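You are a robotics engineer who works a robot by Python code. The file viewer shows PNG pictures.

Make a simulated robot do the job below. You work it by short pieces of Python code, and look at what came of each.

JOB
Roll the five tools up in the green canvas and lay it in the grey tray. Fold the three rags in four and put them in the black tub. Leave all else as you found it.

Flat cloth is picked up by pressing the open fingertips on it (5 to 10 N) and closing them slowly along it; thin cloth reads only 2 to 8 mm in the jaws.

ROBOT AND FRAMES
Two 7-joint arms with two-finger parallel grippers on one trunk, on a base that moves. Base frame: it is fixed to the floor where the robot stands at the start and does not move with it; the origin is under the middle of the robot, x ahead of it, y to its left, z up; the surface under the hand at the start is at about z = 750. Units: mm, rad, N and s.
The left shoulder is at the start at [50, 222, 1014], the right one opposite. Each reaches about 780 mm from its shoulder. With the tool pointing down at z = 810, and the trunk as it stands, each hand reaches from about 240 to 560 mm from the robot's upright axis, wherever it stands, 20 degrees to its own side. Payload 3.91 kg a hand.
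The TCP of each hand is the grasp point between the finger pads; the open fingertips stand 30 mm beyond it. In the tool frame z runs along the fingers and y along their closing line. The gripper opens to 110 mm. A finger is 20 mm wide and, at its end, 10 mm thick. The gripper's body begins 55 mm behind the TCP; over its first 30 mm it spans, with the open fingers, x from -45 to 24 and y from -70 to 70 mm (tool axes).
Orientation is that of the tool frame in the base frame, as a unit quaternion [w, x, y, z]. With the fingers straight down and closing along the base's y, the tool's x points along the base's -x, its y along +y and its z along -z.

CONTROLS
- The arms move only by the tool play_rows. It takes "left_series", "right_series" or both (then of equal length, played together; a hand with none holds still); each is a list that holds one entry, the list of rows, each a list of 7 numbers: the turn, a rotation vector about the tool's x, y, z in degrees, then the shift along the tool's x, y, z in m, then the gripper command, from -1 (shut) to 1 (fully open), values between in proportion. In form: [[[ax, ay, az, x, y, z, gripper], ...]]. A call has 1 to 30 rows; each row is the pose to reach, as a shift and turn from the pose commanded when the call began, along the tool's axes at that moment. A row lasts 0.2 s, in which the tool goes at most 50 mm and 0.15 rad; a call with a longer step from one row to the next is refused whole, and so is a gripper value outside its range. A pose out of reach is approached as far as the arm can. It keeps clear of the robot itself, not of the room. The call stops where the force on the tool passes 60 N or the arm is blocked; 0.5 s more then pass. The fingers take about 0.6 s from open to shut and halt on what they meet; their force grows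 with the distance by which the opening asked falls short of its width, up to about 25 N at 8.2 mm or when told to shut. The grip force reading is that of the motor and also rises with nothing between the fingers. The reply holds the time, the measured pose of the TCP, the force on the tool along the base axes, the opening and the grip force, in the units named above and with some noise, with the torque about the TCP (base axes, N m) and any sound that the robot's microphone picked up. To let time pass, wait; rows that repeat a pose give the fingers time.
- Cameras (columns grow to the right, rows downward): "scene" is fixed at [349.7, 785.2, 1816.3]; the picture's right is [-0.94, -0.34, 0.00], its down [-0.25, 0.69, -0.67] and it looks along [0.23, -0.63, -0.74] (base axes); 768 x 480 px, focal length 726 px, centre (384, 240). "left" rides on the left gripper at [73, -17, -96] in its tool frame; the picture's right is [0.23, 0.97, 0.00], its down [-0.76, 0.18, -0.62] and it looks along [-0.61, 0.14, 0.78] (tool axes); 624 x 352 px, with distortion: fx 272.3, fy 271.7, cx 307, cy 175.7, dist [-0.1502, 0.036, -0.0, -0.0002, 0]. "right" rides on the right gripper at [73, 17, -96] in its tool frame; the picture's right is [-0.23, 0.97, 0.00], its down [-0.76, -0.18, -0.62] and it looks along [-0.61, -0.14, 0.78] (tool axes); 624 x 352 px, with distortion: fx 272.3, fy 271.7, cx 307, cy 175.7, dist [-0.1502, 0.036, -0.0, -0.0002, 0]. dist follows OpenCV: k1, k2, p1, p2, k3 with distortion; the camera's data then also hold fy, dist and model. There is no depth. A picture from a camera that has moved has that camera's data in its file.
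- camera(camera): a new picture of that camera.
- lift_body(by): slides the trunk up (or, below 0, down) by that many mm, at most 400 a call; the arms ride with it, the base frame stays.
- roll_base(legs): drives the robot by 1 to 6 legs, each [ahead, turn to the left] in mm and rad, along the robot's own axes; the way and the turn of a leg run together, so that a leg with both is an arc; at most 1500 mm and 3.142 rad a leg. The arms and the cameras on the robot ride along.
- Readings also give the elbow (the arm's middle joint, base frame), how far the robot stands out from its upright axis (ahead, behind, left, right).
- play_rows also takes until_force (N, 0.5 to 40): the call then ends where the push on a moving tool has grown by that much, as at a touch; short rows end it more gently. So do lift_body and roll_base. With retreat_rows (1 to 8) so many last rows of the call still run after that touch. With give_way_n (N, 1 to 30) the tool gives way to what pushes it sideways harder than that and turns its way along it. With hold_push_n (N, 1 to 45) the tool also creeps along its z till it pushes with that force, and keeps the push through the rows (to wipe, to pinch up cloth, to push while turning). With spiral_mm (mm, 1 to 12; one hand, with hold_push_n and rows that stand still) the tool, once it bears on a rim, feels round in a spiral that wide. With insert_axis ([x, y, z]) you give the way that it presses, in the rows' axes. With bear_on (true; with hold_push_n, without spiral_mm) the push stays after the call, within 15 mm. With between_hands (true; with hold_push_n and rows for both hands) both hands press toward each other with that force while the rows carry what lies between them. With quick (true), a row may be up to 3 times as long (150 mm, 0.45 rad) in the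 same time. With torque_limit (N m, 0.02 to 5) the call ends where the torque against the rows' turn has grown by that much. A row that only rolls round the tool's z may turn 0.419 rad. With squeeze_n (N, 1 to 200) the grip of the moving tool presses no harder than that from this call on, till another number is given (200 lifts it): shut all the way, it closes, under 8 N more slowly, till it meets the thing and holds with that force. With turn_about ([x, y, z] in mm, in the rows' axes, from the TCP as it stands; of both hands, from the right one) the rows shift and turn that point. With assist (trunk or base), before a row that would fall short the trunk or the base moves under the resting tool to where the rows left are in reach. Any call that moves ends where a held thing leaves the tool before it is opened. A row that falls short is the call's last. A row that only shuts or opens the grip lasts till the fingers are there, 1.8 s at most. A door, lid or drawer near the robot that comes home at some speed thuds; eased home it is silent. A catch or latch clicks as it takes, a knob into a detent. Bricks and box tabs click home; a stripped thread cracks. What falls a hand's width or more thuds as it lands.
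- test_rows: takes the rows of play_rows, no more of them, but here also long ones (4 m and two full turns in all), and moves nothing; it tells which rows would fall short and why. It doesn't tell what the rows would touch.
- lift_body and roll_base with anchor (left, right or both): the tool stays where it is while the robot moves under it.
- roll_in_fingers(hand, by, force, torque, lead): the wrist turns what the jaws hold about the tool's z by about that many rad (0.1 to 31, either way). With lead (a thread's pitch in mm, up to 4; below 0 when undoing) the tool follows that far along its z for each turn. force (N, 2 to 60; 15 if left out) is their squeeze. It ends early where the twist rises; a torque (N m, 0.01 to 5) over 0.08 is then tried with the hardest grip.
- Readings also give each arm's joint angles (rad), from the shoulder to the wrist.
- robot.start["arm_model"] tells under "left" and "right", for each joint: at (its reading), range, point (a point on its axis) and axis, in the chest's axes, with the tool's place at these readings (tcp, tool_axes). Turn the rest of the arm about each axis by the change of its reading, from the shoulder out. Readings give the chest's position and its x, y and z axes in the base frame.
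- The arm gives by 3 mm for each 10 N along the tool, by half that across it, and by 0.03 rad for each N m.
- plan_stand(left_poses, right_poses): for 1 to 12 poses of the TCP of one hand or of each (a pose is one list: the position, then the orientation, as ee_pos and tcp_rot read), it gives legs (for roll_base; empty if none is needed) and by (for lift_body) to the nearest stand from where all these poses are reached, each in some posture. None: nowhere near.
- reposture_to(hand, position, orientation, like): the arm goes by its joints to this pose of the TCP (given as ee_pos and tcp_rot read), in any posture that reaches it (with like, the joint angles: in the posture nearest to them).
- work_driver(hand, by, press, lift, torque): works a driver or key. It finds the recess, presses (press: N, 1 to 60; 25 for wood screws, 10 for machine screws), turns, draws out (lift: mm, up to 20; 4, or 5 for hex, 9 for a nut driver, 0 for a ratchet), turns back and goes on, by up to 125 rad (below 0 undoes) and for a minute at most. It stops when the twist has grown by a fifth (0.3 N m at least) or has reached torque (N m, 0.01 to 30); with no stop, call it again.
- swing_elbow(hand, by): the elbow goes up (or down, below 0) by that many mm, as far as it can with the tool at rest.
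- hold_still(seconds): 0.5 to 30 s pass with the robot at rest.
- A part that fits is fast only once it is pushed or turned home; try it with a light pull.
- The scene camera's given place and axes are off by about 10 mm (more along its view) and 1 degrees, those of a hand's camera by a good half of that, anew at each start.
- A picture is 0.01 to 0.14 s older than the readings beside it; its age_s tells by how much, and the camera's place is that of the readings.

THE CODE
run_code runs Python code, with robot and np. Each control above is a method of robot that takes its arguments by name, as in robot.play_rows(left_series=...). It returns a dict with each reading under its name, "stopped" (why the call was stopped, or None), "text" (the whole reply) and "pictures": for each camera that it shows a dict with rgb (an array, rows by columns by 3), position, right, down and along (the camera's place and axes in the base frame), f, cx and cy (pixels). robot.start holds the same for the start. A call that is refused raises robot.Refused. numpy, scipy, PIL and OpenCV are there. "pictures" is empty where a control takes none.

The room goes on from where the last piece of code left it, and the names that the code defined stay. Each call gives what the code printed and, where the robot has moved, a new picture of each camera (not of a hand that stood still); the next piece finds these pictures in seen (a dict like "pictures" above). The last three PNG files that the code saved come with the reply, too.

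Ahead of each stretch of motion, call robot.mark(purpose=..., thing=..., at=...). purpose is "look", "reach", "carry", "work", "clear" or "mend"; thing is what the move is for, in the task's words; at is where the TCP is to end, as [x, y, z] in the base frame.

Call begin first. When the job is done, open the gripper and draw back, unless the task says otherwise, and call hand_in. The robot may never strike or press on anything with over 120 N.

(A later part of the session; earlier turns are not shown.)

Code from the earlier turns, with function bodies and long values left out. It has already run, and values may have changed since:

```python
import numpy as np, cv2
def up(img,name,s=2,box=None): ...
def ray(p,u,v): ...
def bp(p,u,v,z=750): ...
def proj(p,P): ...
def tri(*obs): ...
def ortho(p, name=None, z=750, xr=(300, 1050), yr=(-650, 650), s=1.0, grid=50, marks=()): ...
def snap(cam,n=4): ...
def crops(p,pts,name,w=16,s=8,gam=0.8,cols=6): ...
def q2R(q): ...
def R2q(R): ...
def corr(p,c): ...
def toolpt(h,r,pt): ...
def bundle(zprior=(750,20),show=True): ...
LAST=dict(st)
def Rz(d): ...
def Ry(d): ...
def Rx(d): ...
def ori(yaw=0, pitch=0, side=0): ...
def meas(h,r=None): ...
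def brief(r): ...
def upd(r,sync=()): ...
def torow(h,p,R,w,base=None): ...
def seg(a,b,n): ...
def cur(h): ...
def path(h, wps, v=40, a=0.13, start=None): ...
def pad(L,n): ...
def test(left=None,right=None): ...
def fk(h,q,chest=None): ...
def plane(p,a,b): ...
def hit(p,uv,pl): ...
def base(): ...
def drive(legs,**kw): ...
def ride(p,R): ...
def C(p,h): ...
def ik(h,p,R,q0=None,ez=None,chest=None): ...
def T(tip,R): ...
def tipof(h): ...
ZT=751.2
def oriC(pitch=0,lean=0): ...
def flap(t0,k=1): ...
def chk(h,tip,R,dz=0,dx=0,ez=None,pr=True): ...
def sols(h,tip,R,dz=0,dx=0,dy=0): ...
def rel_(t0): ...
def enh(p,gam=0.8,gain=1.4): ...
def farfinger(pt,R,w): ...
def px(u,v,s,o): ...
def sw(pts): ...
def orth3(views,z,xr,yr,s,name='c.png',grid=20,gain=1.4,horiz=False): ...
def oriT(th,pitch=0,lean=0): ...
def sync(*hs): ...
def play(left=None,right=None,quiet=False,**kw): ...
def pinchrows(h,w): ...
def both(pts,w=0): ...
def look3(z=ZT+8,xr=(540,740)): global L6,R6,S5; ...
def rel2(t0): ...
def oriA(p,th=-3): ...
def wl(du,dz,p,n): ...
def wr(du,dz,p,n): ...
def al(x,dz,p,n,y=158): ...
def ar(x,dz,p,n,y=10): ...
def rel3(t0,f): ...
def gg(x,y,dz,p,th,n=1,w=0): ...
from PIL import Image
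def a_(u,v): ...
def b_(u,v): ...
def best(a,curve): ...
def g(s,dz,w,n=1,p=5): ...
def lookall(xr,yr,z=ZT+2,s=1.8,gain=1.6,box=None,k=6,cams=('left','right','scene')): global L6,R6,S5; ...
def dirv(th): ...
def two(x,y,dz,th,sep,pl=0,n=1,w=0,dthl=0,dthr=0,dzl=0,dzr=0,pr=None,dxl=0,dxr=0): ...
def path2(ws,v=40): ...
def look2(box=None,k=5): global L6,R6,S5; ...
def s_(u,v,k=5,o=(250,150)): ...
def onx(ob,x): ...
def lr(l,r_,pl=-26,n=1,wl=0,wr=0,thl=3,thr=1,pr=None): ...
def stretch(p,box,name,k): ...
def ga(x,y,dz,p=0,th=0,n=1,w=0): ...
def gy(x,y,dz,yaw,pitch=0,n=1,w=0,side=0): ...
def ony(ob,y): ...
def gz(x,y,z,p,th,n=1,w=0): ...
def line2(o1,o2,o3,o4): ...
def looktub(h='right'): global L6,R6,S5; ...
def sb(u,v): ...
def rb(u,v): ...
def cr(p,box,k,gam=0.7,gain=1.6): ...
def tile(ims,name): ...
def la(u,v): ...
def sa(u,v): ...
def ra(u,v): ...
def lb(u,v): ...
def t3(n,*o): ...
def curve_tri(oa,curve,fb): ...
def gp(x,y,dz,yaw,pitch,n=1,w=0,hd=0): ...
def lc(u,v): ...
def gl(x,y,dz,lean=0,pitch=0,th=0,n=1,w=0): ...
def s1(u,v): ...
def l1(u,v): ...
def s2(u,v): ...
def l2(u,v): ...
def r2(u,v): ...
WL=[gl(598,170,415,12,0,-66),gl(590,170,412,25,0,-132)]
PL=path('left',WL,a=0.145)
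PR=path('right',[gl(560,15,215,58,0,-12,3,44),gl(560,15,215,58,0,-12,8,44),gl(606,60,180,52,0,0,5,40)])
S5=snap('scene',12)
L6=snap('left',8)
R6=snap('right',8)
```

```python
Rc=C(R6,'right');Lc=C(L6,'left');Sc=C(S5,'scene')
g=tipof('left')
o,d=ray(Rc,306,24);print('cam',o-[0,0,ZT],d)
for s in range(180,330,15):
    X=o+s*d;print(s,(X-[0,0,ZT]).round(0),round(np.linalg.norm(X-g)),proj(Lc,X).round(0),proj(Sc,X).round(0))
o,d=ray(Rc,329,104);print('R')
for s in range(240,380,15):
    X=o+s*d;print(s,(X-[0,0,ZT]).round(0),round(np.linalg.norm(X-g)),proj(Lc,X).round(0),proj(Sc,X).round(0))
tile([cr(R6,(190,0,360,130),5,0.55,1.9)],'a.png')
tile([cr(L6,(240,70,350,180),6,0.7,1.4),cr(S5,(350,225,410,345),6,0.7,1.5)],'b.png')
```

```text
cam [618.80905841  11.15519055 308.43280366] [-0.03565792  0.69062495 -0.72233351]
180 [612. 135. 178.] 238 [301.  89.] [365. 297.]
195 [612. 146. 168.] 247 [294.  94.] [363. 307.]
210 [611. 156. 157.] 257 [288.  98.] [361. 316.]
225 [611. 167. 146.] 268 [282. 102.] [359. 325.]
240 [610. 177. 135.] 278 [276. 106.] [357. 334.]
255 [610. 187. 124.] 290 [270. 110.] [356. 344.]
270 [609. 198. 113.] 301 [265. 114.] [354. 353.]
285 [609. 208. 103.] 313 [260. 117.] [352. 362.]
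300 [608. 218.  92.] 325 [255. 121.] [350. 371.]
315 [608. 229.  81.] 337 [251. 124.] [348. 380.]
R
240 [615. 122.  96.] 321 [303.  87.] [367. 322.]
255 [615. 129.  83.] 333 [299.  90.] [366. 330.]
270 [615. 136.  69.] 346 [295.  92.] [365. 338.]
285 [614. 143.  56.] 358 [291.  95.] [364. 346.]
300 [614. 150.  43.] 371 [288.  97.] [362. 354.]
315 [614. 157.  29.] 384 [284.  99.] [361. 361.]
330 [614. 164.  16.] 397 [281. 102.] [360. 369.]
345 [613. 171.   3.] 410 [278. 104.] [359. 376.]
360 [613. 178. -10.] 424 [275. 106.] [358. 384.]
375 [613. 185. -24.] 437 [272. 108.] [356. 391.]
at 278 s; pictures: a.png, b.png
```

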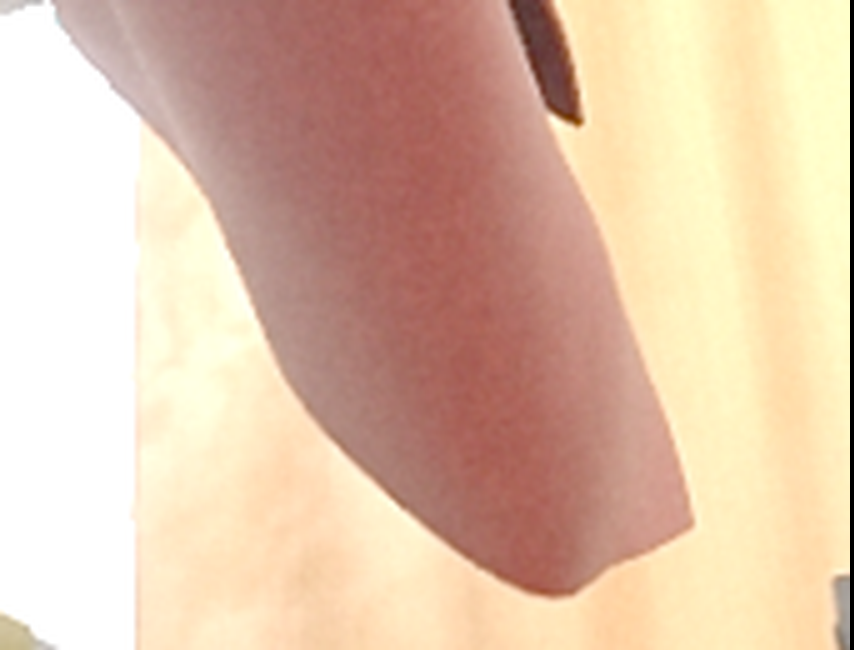

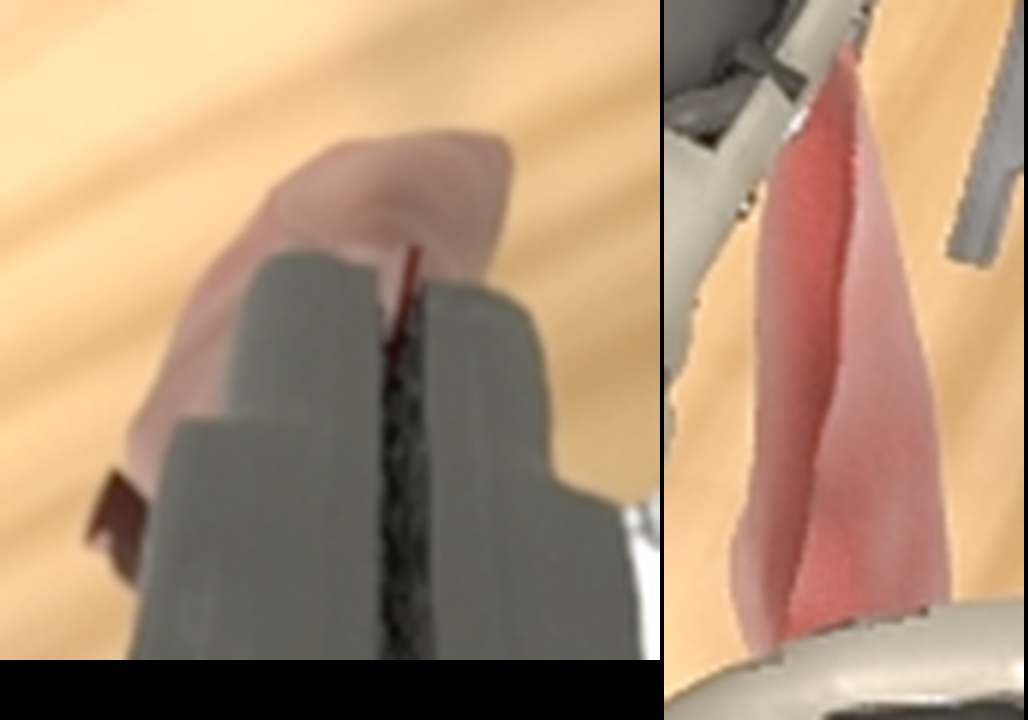

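```python
print(np.array(Lc['position'])-[0,0,ZT])
for n,(u,v) in dict(A=(285.8,101.7),top=(315,92),B=(325,94),B2=(321,116),l1=(270,121),l2=(261,143),d1=(258.5,148.5),d2=(254,160),d3=(262,168)).items():
    print(n,[ (bp(Lc,u,v,ZT+z)-[0,0,ZT]).round(0).tolist() for z in (200,150,100,50)])
def sph(p,u,v,r):
    o,d=ray(p,u,v);b=d@(o-g);c=(o-g)@(o-g)-r*r;D=b*b-c
    return (o+d*(-b+np.sqrt(D))-[0,0,ZT]).round(0) if D>0 else None
for n,(u,v) in dict(r1=(292,0),r2=(310,45),R=(329,104),b=(303,119),l1=(247,76),l2=(233,42),l3=(200,0)).items():
    print(n,[sph(Rc,u,v,r) for r in (240,270,300,330,360,390)])
tile([cr(L6,(240,70,350,180),9,0.9,1.2)],'a.png')
tile([np.array(Image.fromarray(stretch(S5['rgb'][225:345,350:410]).astype(np.uint8)).resize((600,1200),Image.LANCZOS))],'b.png')
```

```text
[607.37374534 174.54012178 550.28541798]
A [[608.0, 163.0, 200.0], [608.0, 161.0, 150.0], [609.0, 159.0, 100.0], [609.0, 157.0, 50.0]]
top [[600.0, 125.0, 200.0], [599.0, 118.0, 150.0], [598.0, 110.0, 100.0], [597.0, 103.0, 50.0]]
B [[592.0, 115.0, 200.0], [590.0, 106.0, 150.0], [587.0, 98.0, 100.0], [585.0, 89.0, 50.0]]
B2 [[570.0, 133.0, 200.0], [565.0, 127.0, 150.0], [560.0, 121.0, 100.0], [554.0, 115.0, 50.0]]
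l1 [[598.0, 192.0, 200.0], [597.0, 195.0, 150.0], [595.0, 197.0, 100.0], [594.0, 200.0, 50.0]]
l2 [[580.0, 217.0, 200.0], [576.0, 223.0, 150.0], [572.0, 229.0, 100.0], [568.0, 235.0, 50.0]]
d1 [[576.0, 223.0, 200.0], [571.0, 230.0, 150.0], [567.0, 237.0, 100.0], [562.0, 244.0, 50.0]]
d2 [[566.0, 236.0, 200.0], [560.0, 245.0, 150.0], [554.0, 254.0, 100.0], [548.0, 263.0, 50.0]]
d3 [[552.0, 233.0, 200.0], [544.0, 242.0, 150.0], [536.0, 250.0, 100.0], [528.0, 258.0, 50.0]]
r1 [array([606., 164., 173.]), array([603., 196., 144.]), array([601., 226., 118.]), array([599., 254.,  94.]), array([596., 280.,  70.]), array([594., 306.,  47.])]
r2 [array([612., 119., 179.]), array([611., 148., 144.]), array([609., 174., 113.]), array([608., 198.,  84.]), array([606., 221.,  57.]), array([605., 243.,  30.])]
R [array([617.,  70., 196.]), array([616.,  91., 156.]), array([615., 110., 120.]), array([615., 127.,  86.]), array([614., 144.,  54.]), array([614., 160.,  23.])]
b [array([604.,  65., 197.]), array([599.,  84., 157.]), array([594., 102., 120.]), array([590., 118.,  87.]), array([585., 134.,  55.]), array([581., 149.,  23.])]
l1 [array([574., 106., 182.]), array([562., 133., 147.]), array([551., 156., 116.]), array([541., 178.,  87.]), array([531., 199.,  59.]), array([521., 219.,  32.])]
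l2 [array([565., 139., 176.]), array([552., 169., 145.]), array([541., 195., 118.]), array([530., 220.,  92.]), array([520., 244.,  68.]), array([510., 267.,  44.])]
l3 [array([542., 185., 178.]), array([528., 217., 154.]), array([515., 246., 133.]), array([503., 273., 112.]), array([491., 300.,  92.]), array([480., 325.,  73.])]
Traceback (most recent call last):
  File "code121", line 10, in <module>
    tile([np.array(Image.fromarray(stretch(S5['rgb'][225:345,350:410]).astype(np.uint8)).resize((600,1200),Image.LANCZOS))],'b.png')
                                   ~~~~~~~^^^^^^^^^^^^^^^^^^^^^^^^^^^^
TypeError: stretch() missing 3 required positional arguments: 'box', 'name', and 'k'
at 278 s; pictures: a.png
```

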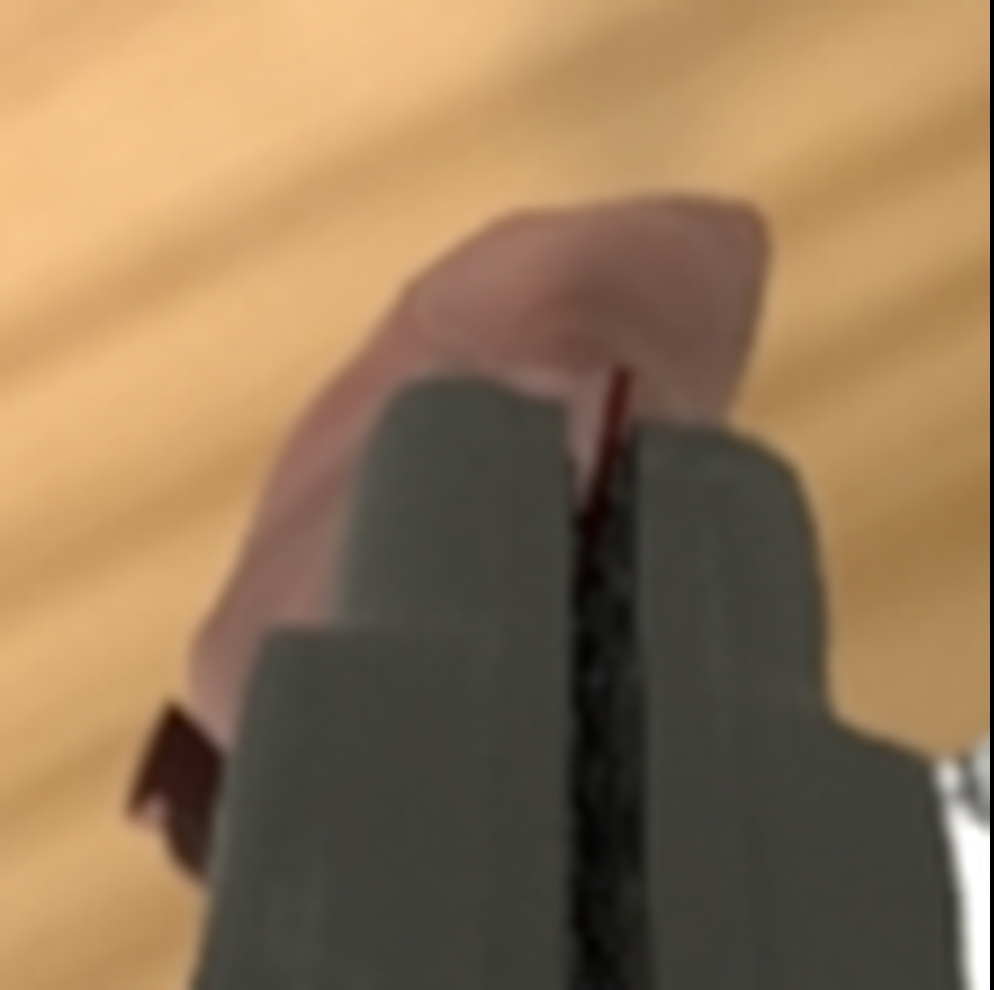

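```python
robot.mark(purpose='reach',thing='red rag',at=[604,128,ZT+180])
P=path('right',[gl(640,100,173,52,0,0,3,50),gl(644,138,164,52,0,0,2,50),gl(634,149,161,52,0,0,2,50),gl(604,151,160,52,0,0,4,50)])
P+= [P[-1]]*3
test(right=P)
r=play(right=P)
```

```text
every row is in reach
t=280.6 stopped=None base=[270.9, 112.7, 0.003]
 left p=[581.2, 178.1, 1191.0] F=[2.5, -1.6, 0.9] w=2.0 ff=25.1 el=[534.0, 517.0, 1320.0] q=[1.97, 0.74, -1.36, 2.35, 1.77, -1.43, -2.19]
 right p=[604.7, 127.3, 930.4] F=[0.7, -0.3, 3.0] w=50.5 ff=0.0 el=[591.0, -243.0, 1233.0] q=[1.65, 0.49, -2.34, 2.01, -1.16, -0.03, -0.69]
at 281 s; pictures: scene, right
```

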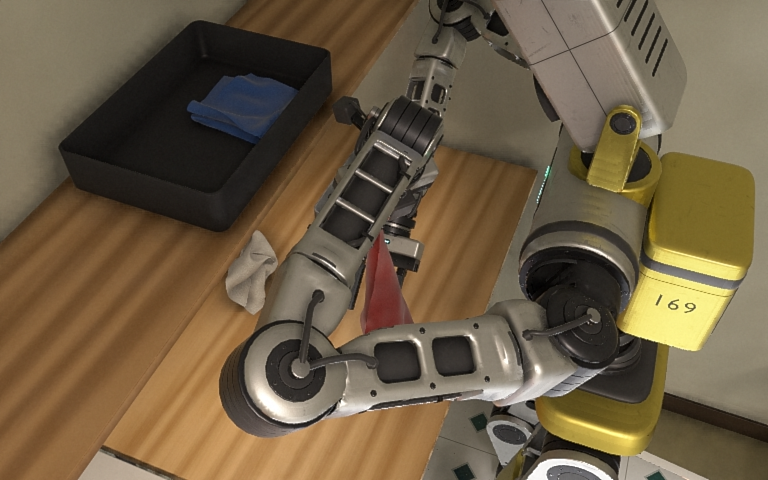

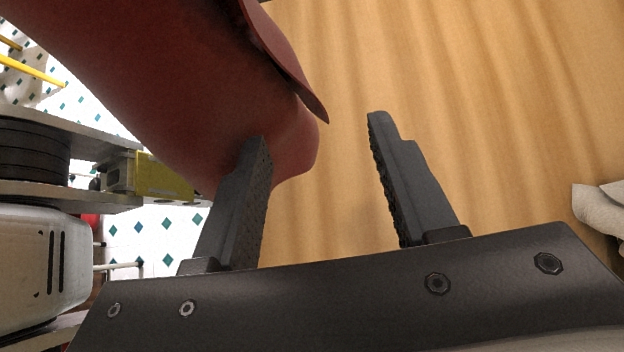

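```python
look2((300,180,450,360),6)
tile([cr(R6,(200,0,420,200),5,0.55,1.9)],'a.png')
```

```text
at 281 s; pictures: b.png, c.png, a.png
```

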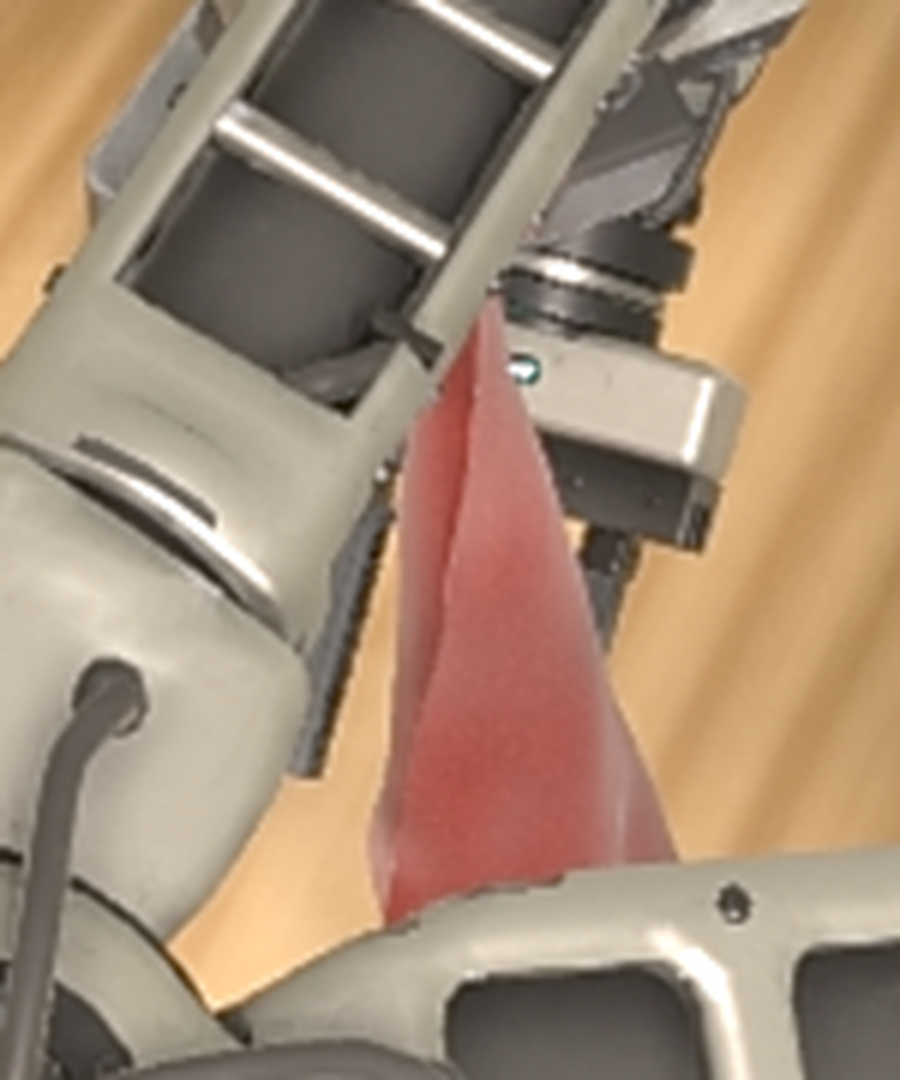

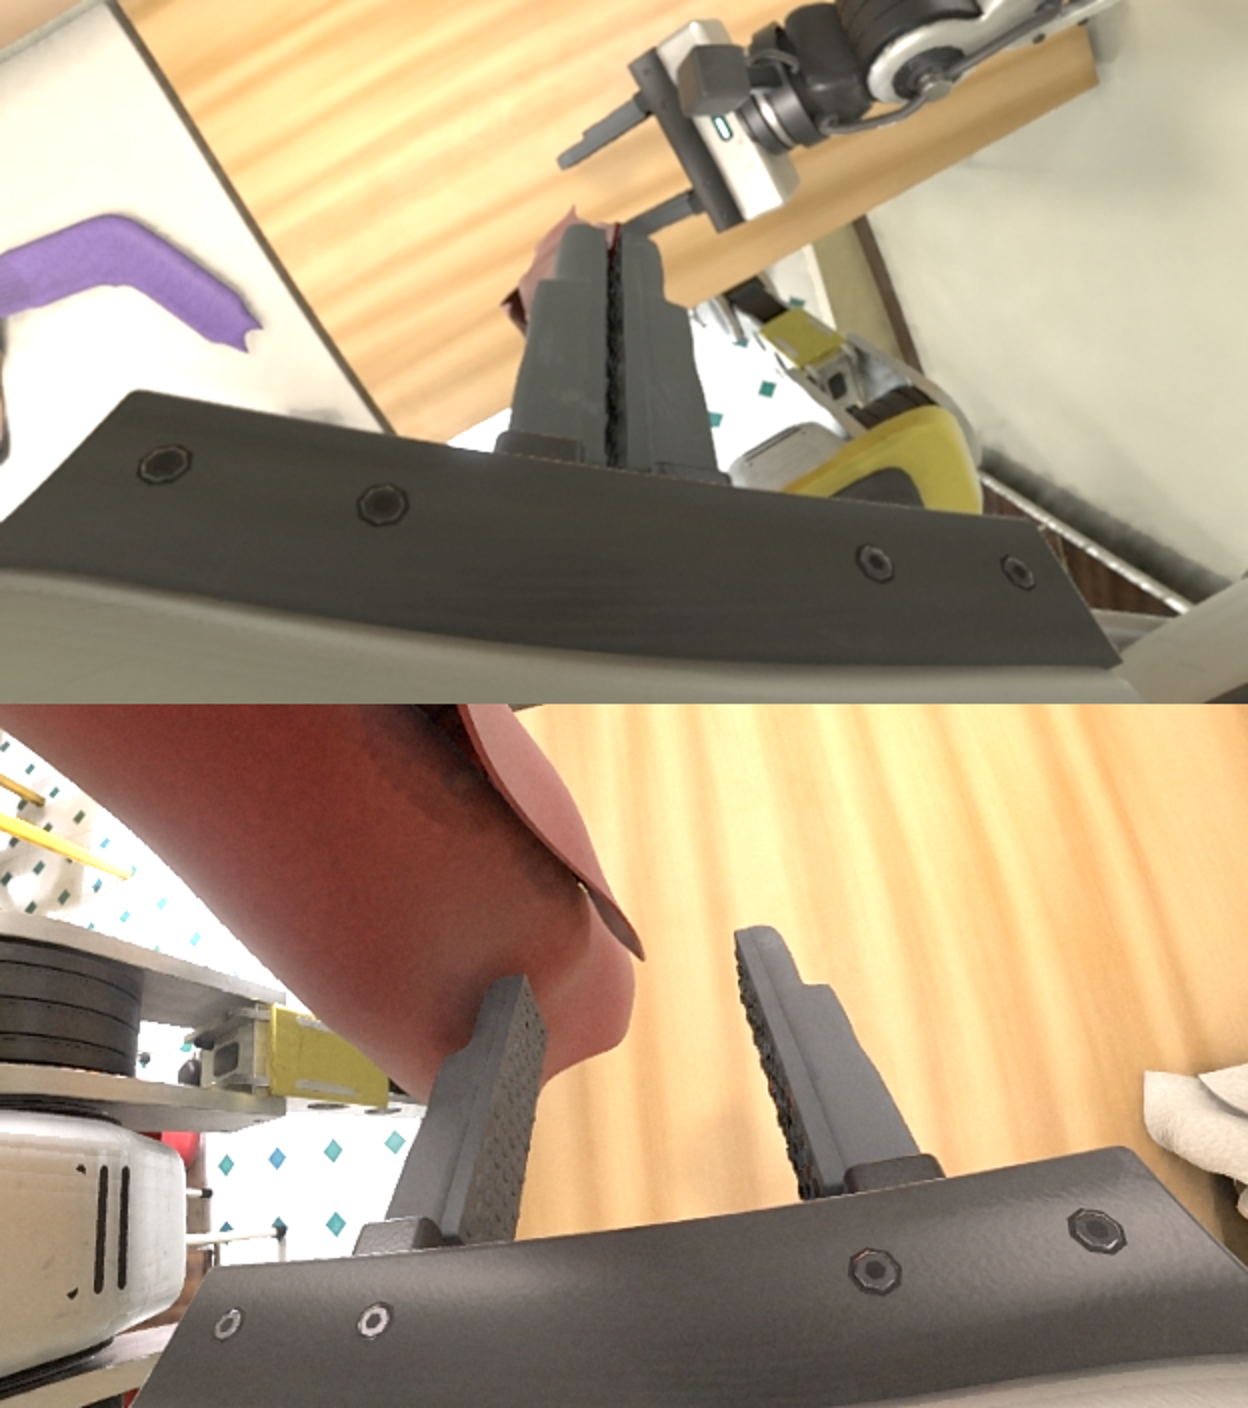

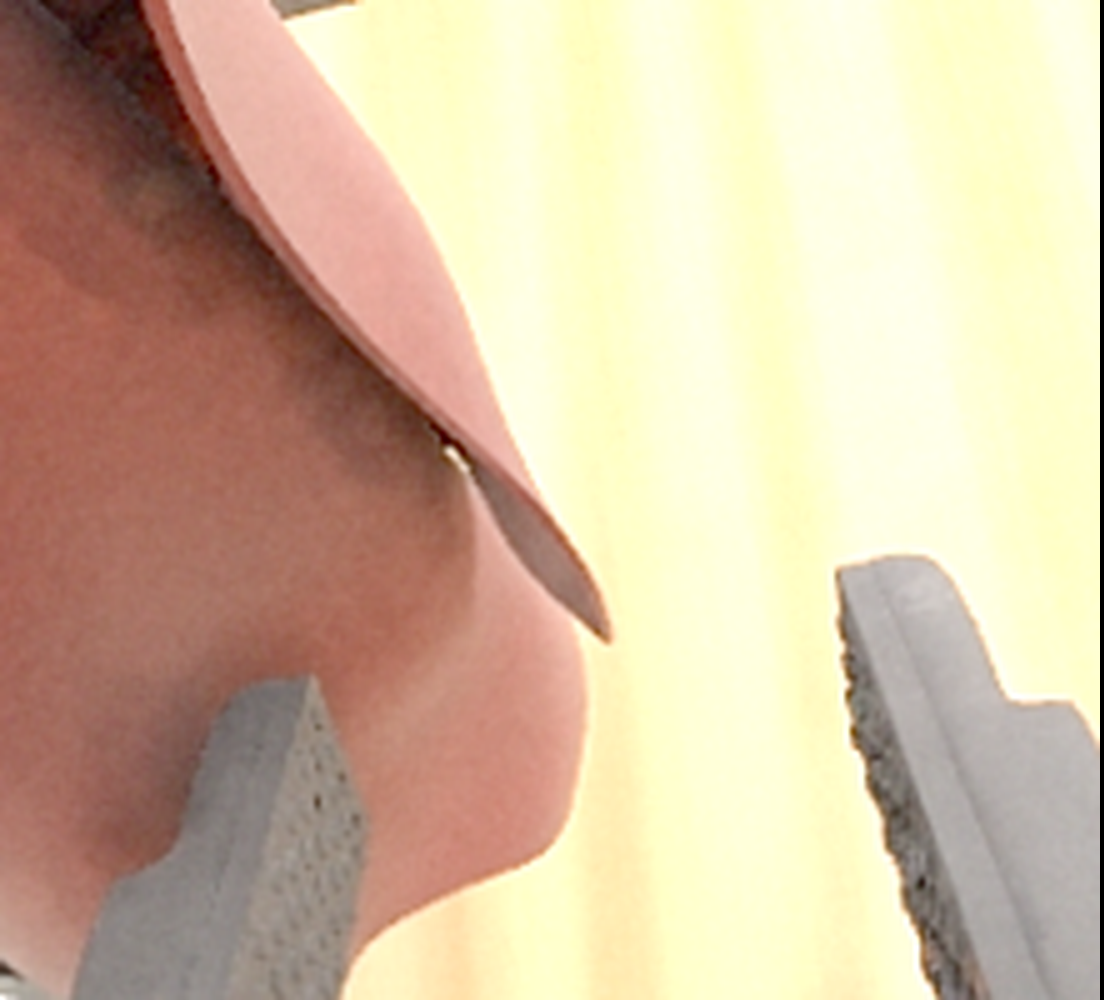

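```python
Rc=C(R6,'right');Lc=C(L6,'left');Sc=C(S5,'scene')
Q=t3('Q1',(Rc,322,128),(Lc,287.3,102.5));print(np.linalg.norm(Q-g))
for n,(u,v) in dict(tip=(322,128),e1=(310,103),e2=(290,87),e3=(262,59),e4=(245,35),e5=(232,0)).items():
    print(n,[sph(Rc,u,v,r) for r in (200,220,240,255,265,272)])
print(tipof('right')-[0,0,ZT])
p,R=meas('right');print((Q-p)@R)
for dy in(-25,25):
  for dx in(-10,10): print(proj(Rc,p+R@[dx,dy,30]).round(1))
tile([cr(L6,(240,70,350,180),9,0.9,1.2)],'a.png')
```

```text
Q1 [607.2 159.5 154. ] [0.9 0.9]
259.41062638201146
tip [array([612., 133., 217.]), array([611., 142., 195.]), array([609., 151., 174.]), array([608., 158., 159.]), array([608., 162., 148.]), array([607., 165., 141.])]
e1 [array([610., 142., 216.]), array([608., 154., 194.]), array([606., 165., 173.]), array([604., 173., 158.]), array([603., 179., 148.]), array([603., 183., 141.])]
e2 [array([604., 150., 214.]), array([601., 164., 193.]), array([597., 176., 173.]), array([595., 186., 158.]), array([593., 192., 149.]), array([592., 196., 142.])]
e3 [array([596., 164., 213.]), array([590., 181., 193.]), array([585., 196., 174.]), array([581., 207., 161.]), array([579., 215., 152.]), array([577., 220., 146.])]
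e4 [array([590., 177., 213.]), array([584., 195., 194.]), array([578., 213., 177.]), array([574., 225., 164.]), array([571., 233., 156.]), array([569., 239., 151.])]
e5 [array([587., 195., 214.]), array([580., 216., 198.]), array([574., 235., 182.]), array([569., 249., 171.]), array([566., 258., 164.]), array([564., 264., 159.])]
[604.6618722  150.9773608  160.77770014]
[-0.1141287   2.55203563 40.88525515]
[274.6 164.8]
[262.4 133.4]
[367.9 146.7]
[363.5 112. ]
at 281 s; pictures: a.png
```

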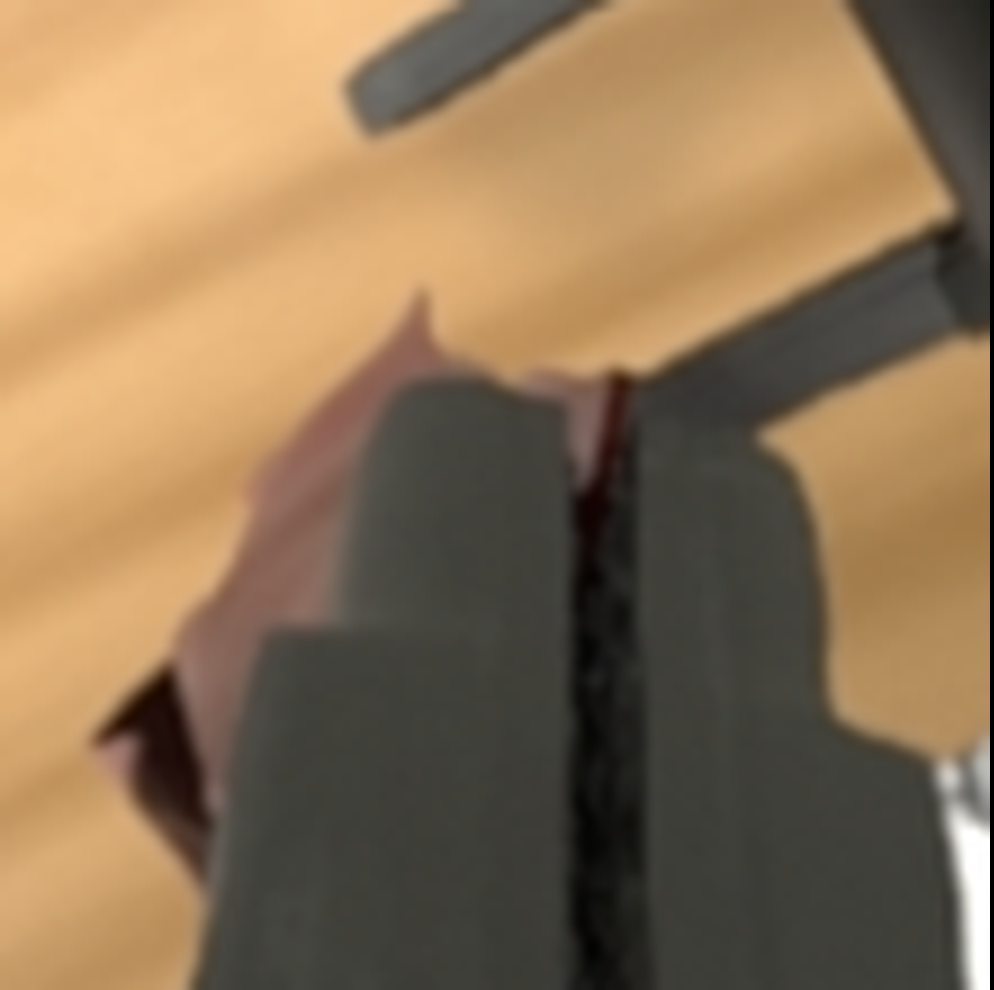

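```python
robot.mark(purpose='reach',thing='red rag',at=[602,157,ZT+173])
P=path('right',[gl(603,167,163,62,0,0,2,46),gl(602,186,164,72,0,0,3,40)])
t=test(right=P)
if 'every row' in t['text']: r=play(right=P)
```

```text
every row is in reach
t=282.7 stopped=None base=[270.9, 112.7, 0.003]
 left p=[581.3, 178.2, 1191.0] F=[2.7, -1.5, 1.3] w=2.0 ff=25.5 el=[534.0, 517.0, 1320.0] q=[1.97, 0.74, -1.36, 2.35, 1.77, -1.43, -2.19]
 right p=[602.6, 156.9, 924.8] F=[0.6, -1.0, 3.5] w=41.5 ff=0.1 el=[503.0, -284.0, 1060.0] q=[0.83, 0.67, -1.53, 1.86, -1.04, 0.31, -1.31]
at 283 s; pictures: scene, right
```

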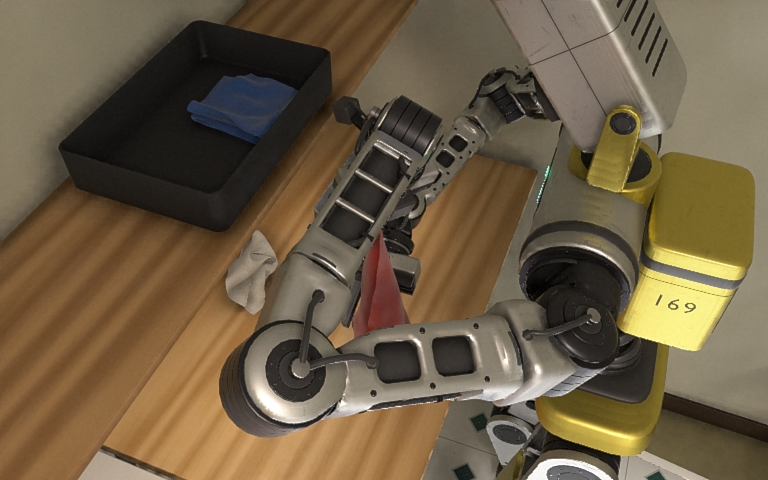

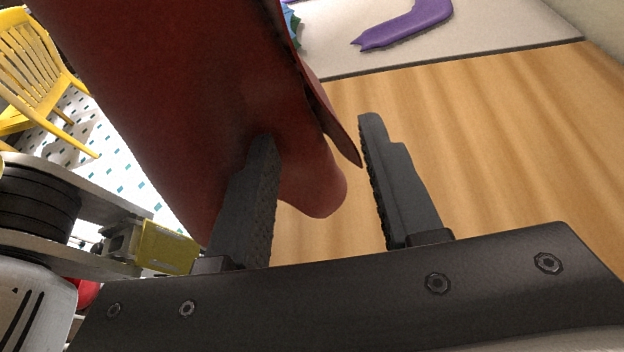

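```python
look2((300,180,450,360),6)
Rc=C(R6,'right');Lc=C(L6,'left');Sc=C(S5,'scene')
tile([cr(R6,(220,20,420,230),5,0.55,1.9)],'a.png')
tile([cr(L6,(230,60,350,180),8,0.9,1.2)],'b.png')
for n,(u,v) in dict(tip=(361,169),).items():
    for r_ in (250,255,260,265):
        X=sph(Rc,u,v,r_)+[0,0,ZT];p,R=meas('right');print(X-[0,0,ZT],((X-p)@R).round(1),proj(Lc,X).round(1))
```

```text
[621. 164. 165.] [-6.  18.4  9.4] [279.1  94.8]
[621. 167. 160.] [-9.8 18.4 13.8] [277.3  96. ]
[622. 171. 155.] [-13.3  19.4  19.2] [274.5  97. ]
[622. 174. 150.] [-17.1  19.4  23.6] [272.7  98.2]
at 283 s; pictures: c.png, a.png, b.png
```

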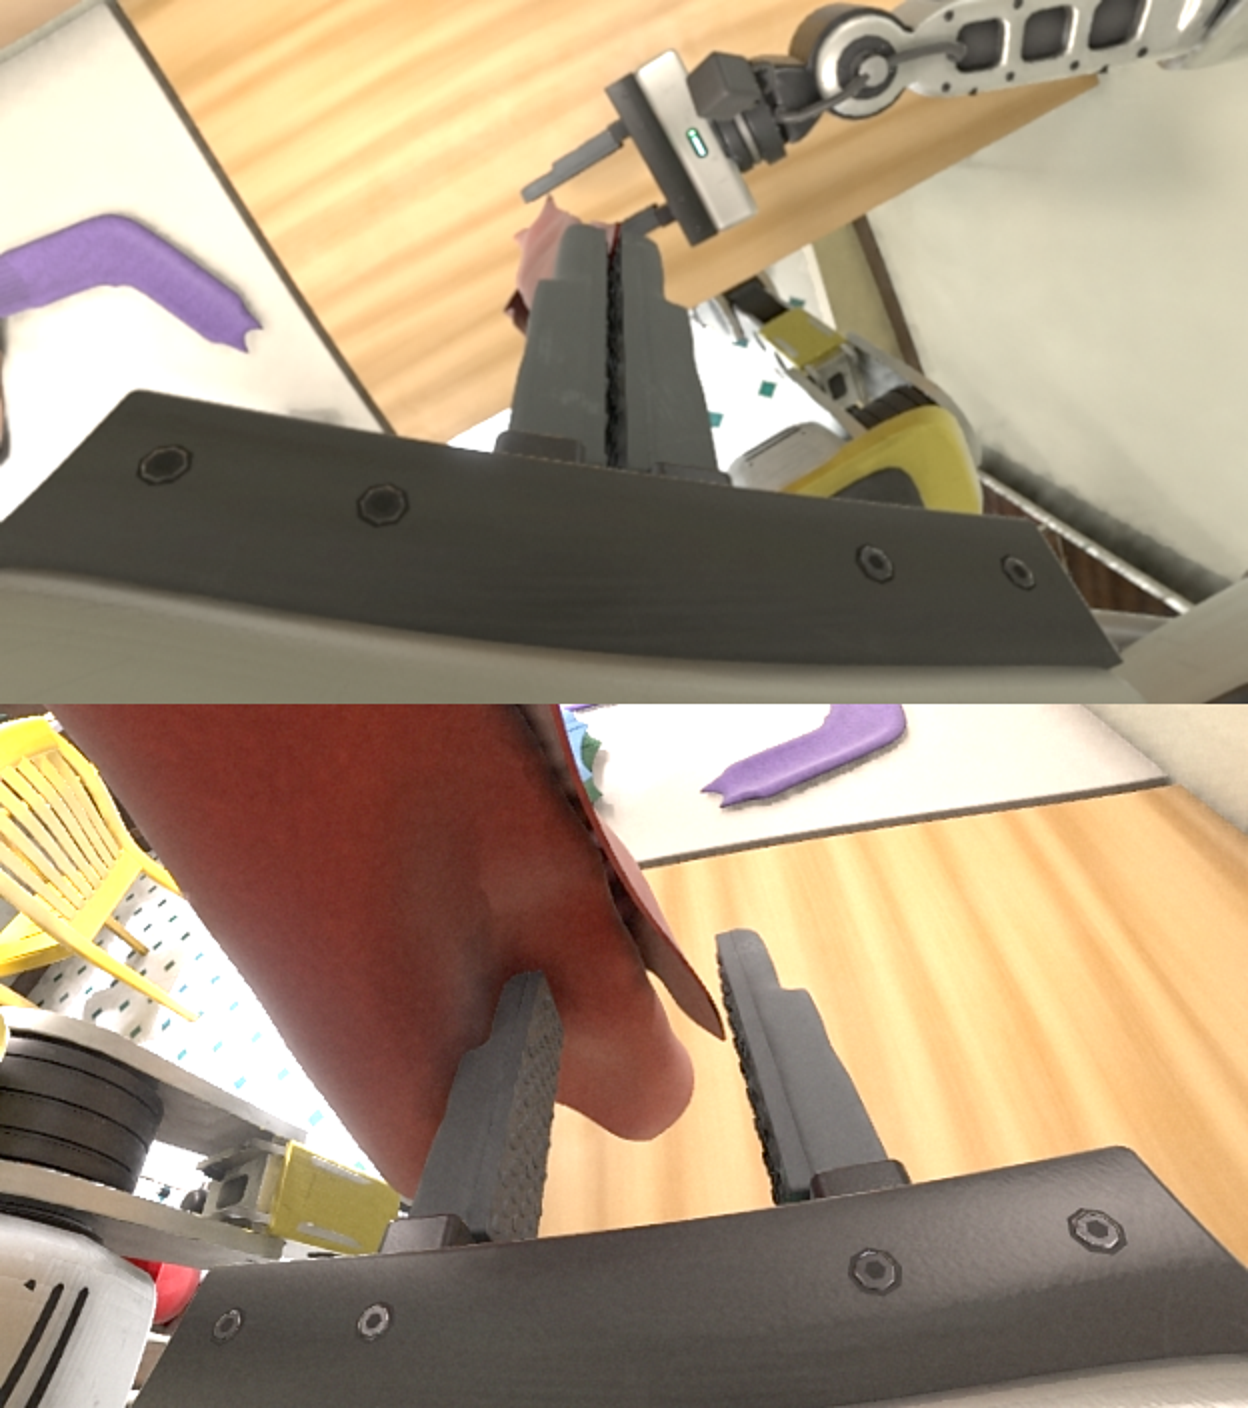

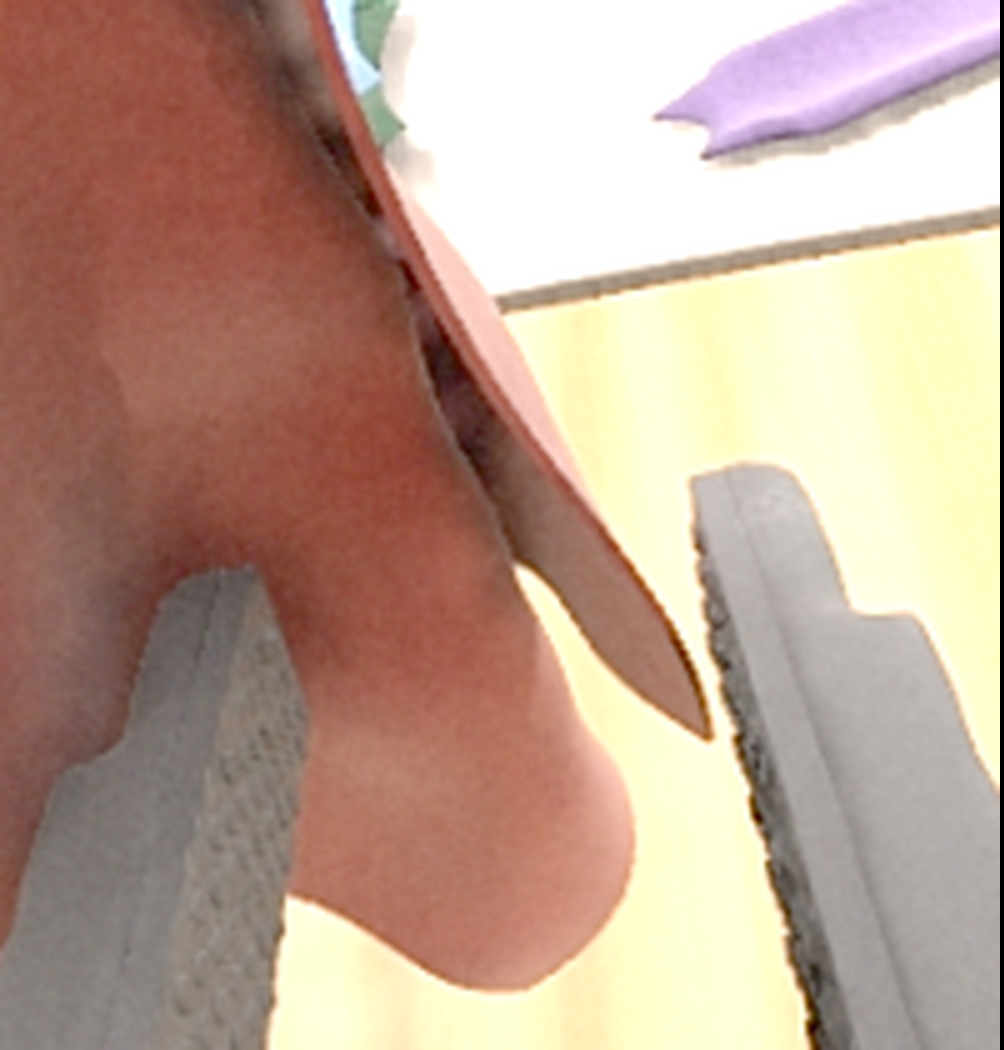

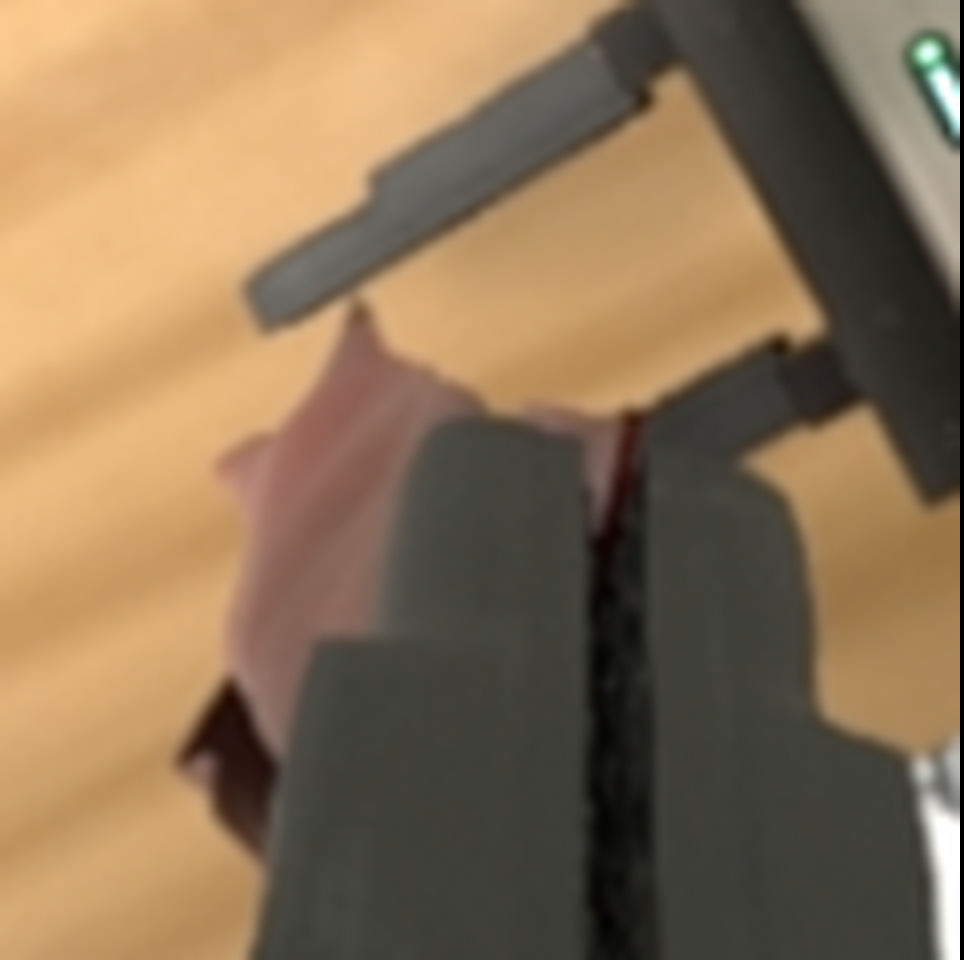

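```python
robot.mark(purpose='reach',thing='red rag',at=[608,159,ZT+171])
P=path('right',[gl(605,186,163,72,0,0,2,28),gl(608,188,162,72,0,0,2,16)])
P+=path('right',[gl(608,188,162,72,0,0,1,0)]*3,start=P[-1])
r=play(right=P)
look2((300,180,450,360),6)
tile([cr(R6,(220,20,420,230),5,0.55,1.9)],'a.png')
tile([cr(L6,(230,60,350,180),8,0.9,1.2)],'b.png')
```

```text
t=284.9 stopped=None base=[270.9, 112.7, 0.003]
 left p=[581.2, 178.1, 1191.0] F=[2.4, -1.5, 1.2] w=2.0 ff=25.3 el=[534.0, 517.0, 1320.0] q=[1.97, 0.74, -1.36, 2.35, 1.77, -1.43, -2.19]
 right p=[608.9, 159.8, 923.1] F=[0.1, -2.4, 3.1] w=2.0 ff=25.7 el=[505.0, -279.0, 1058.0] q=[0.82, 0.65, -1.52, 1.83, -1.03, 0.33, -1.32]
at 286 s; pictures: scene, right, c.png, a.png, b.png
```

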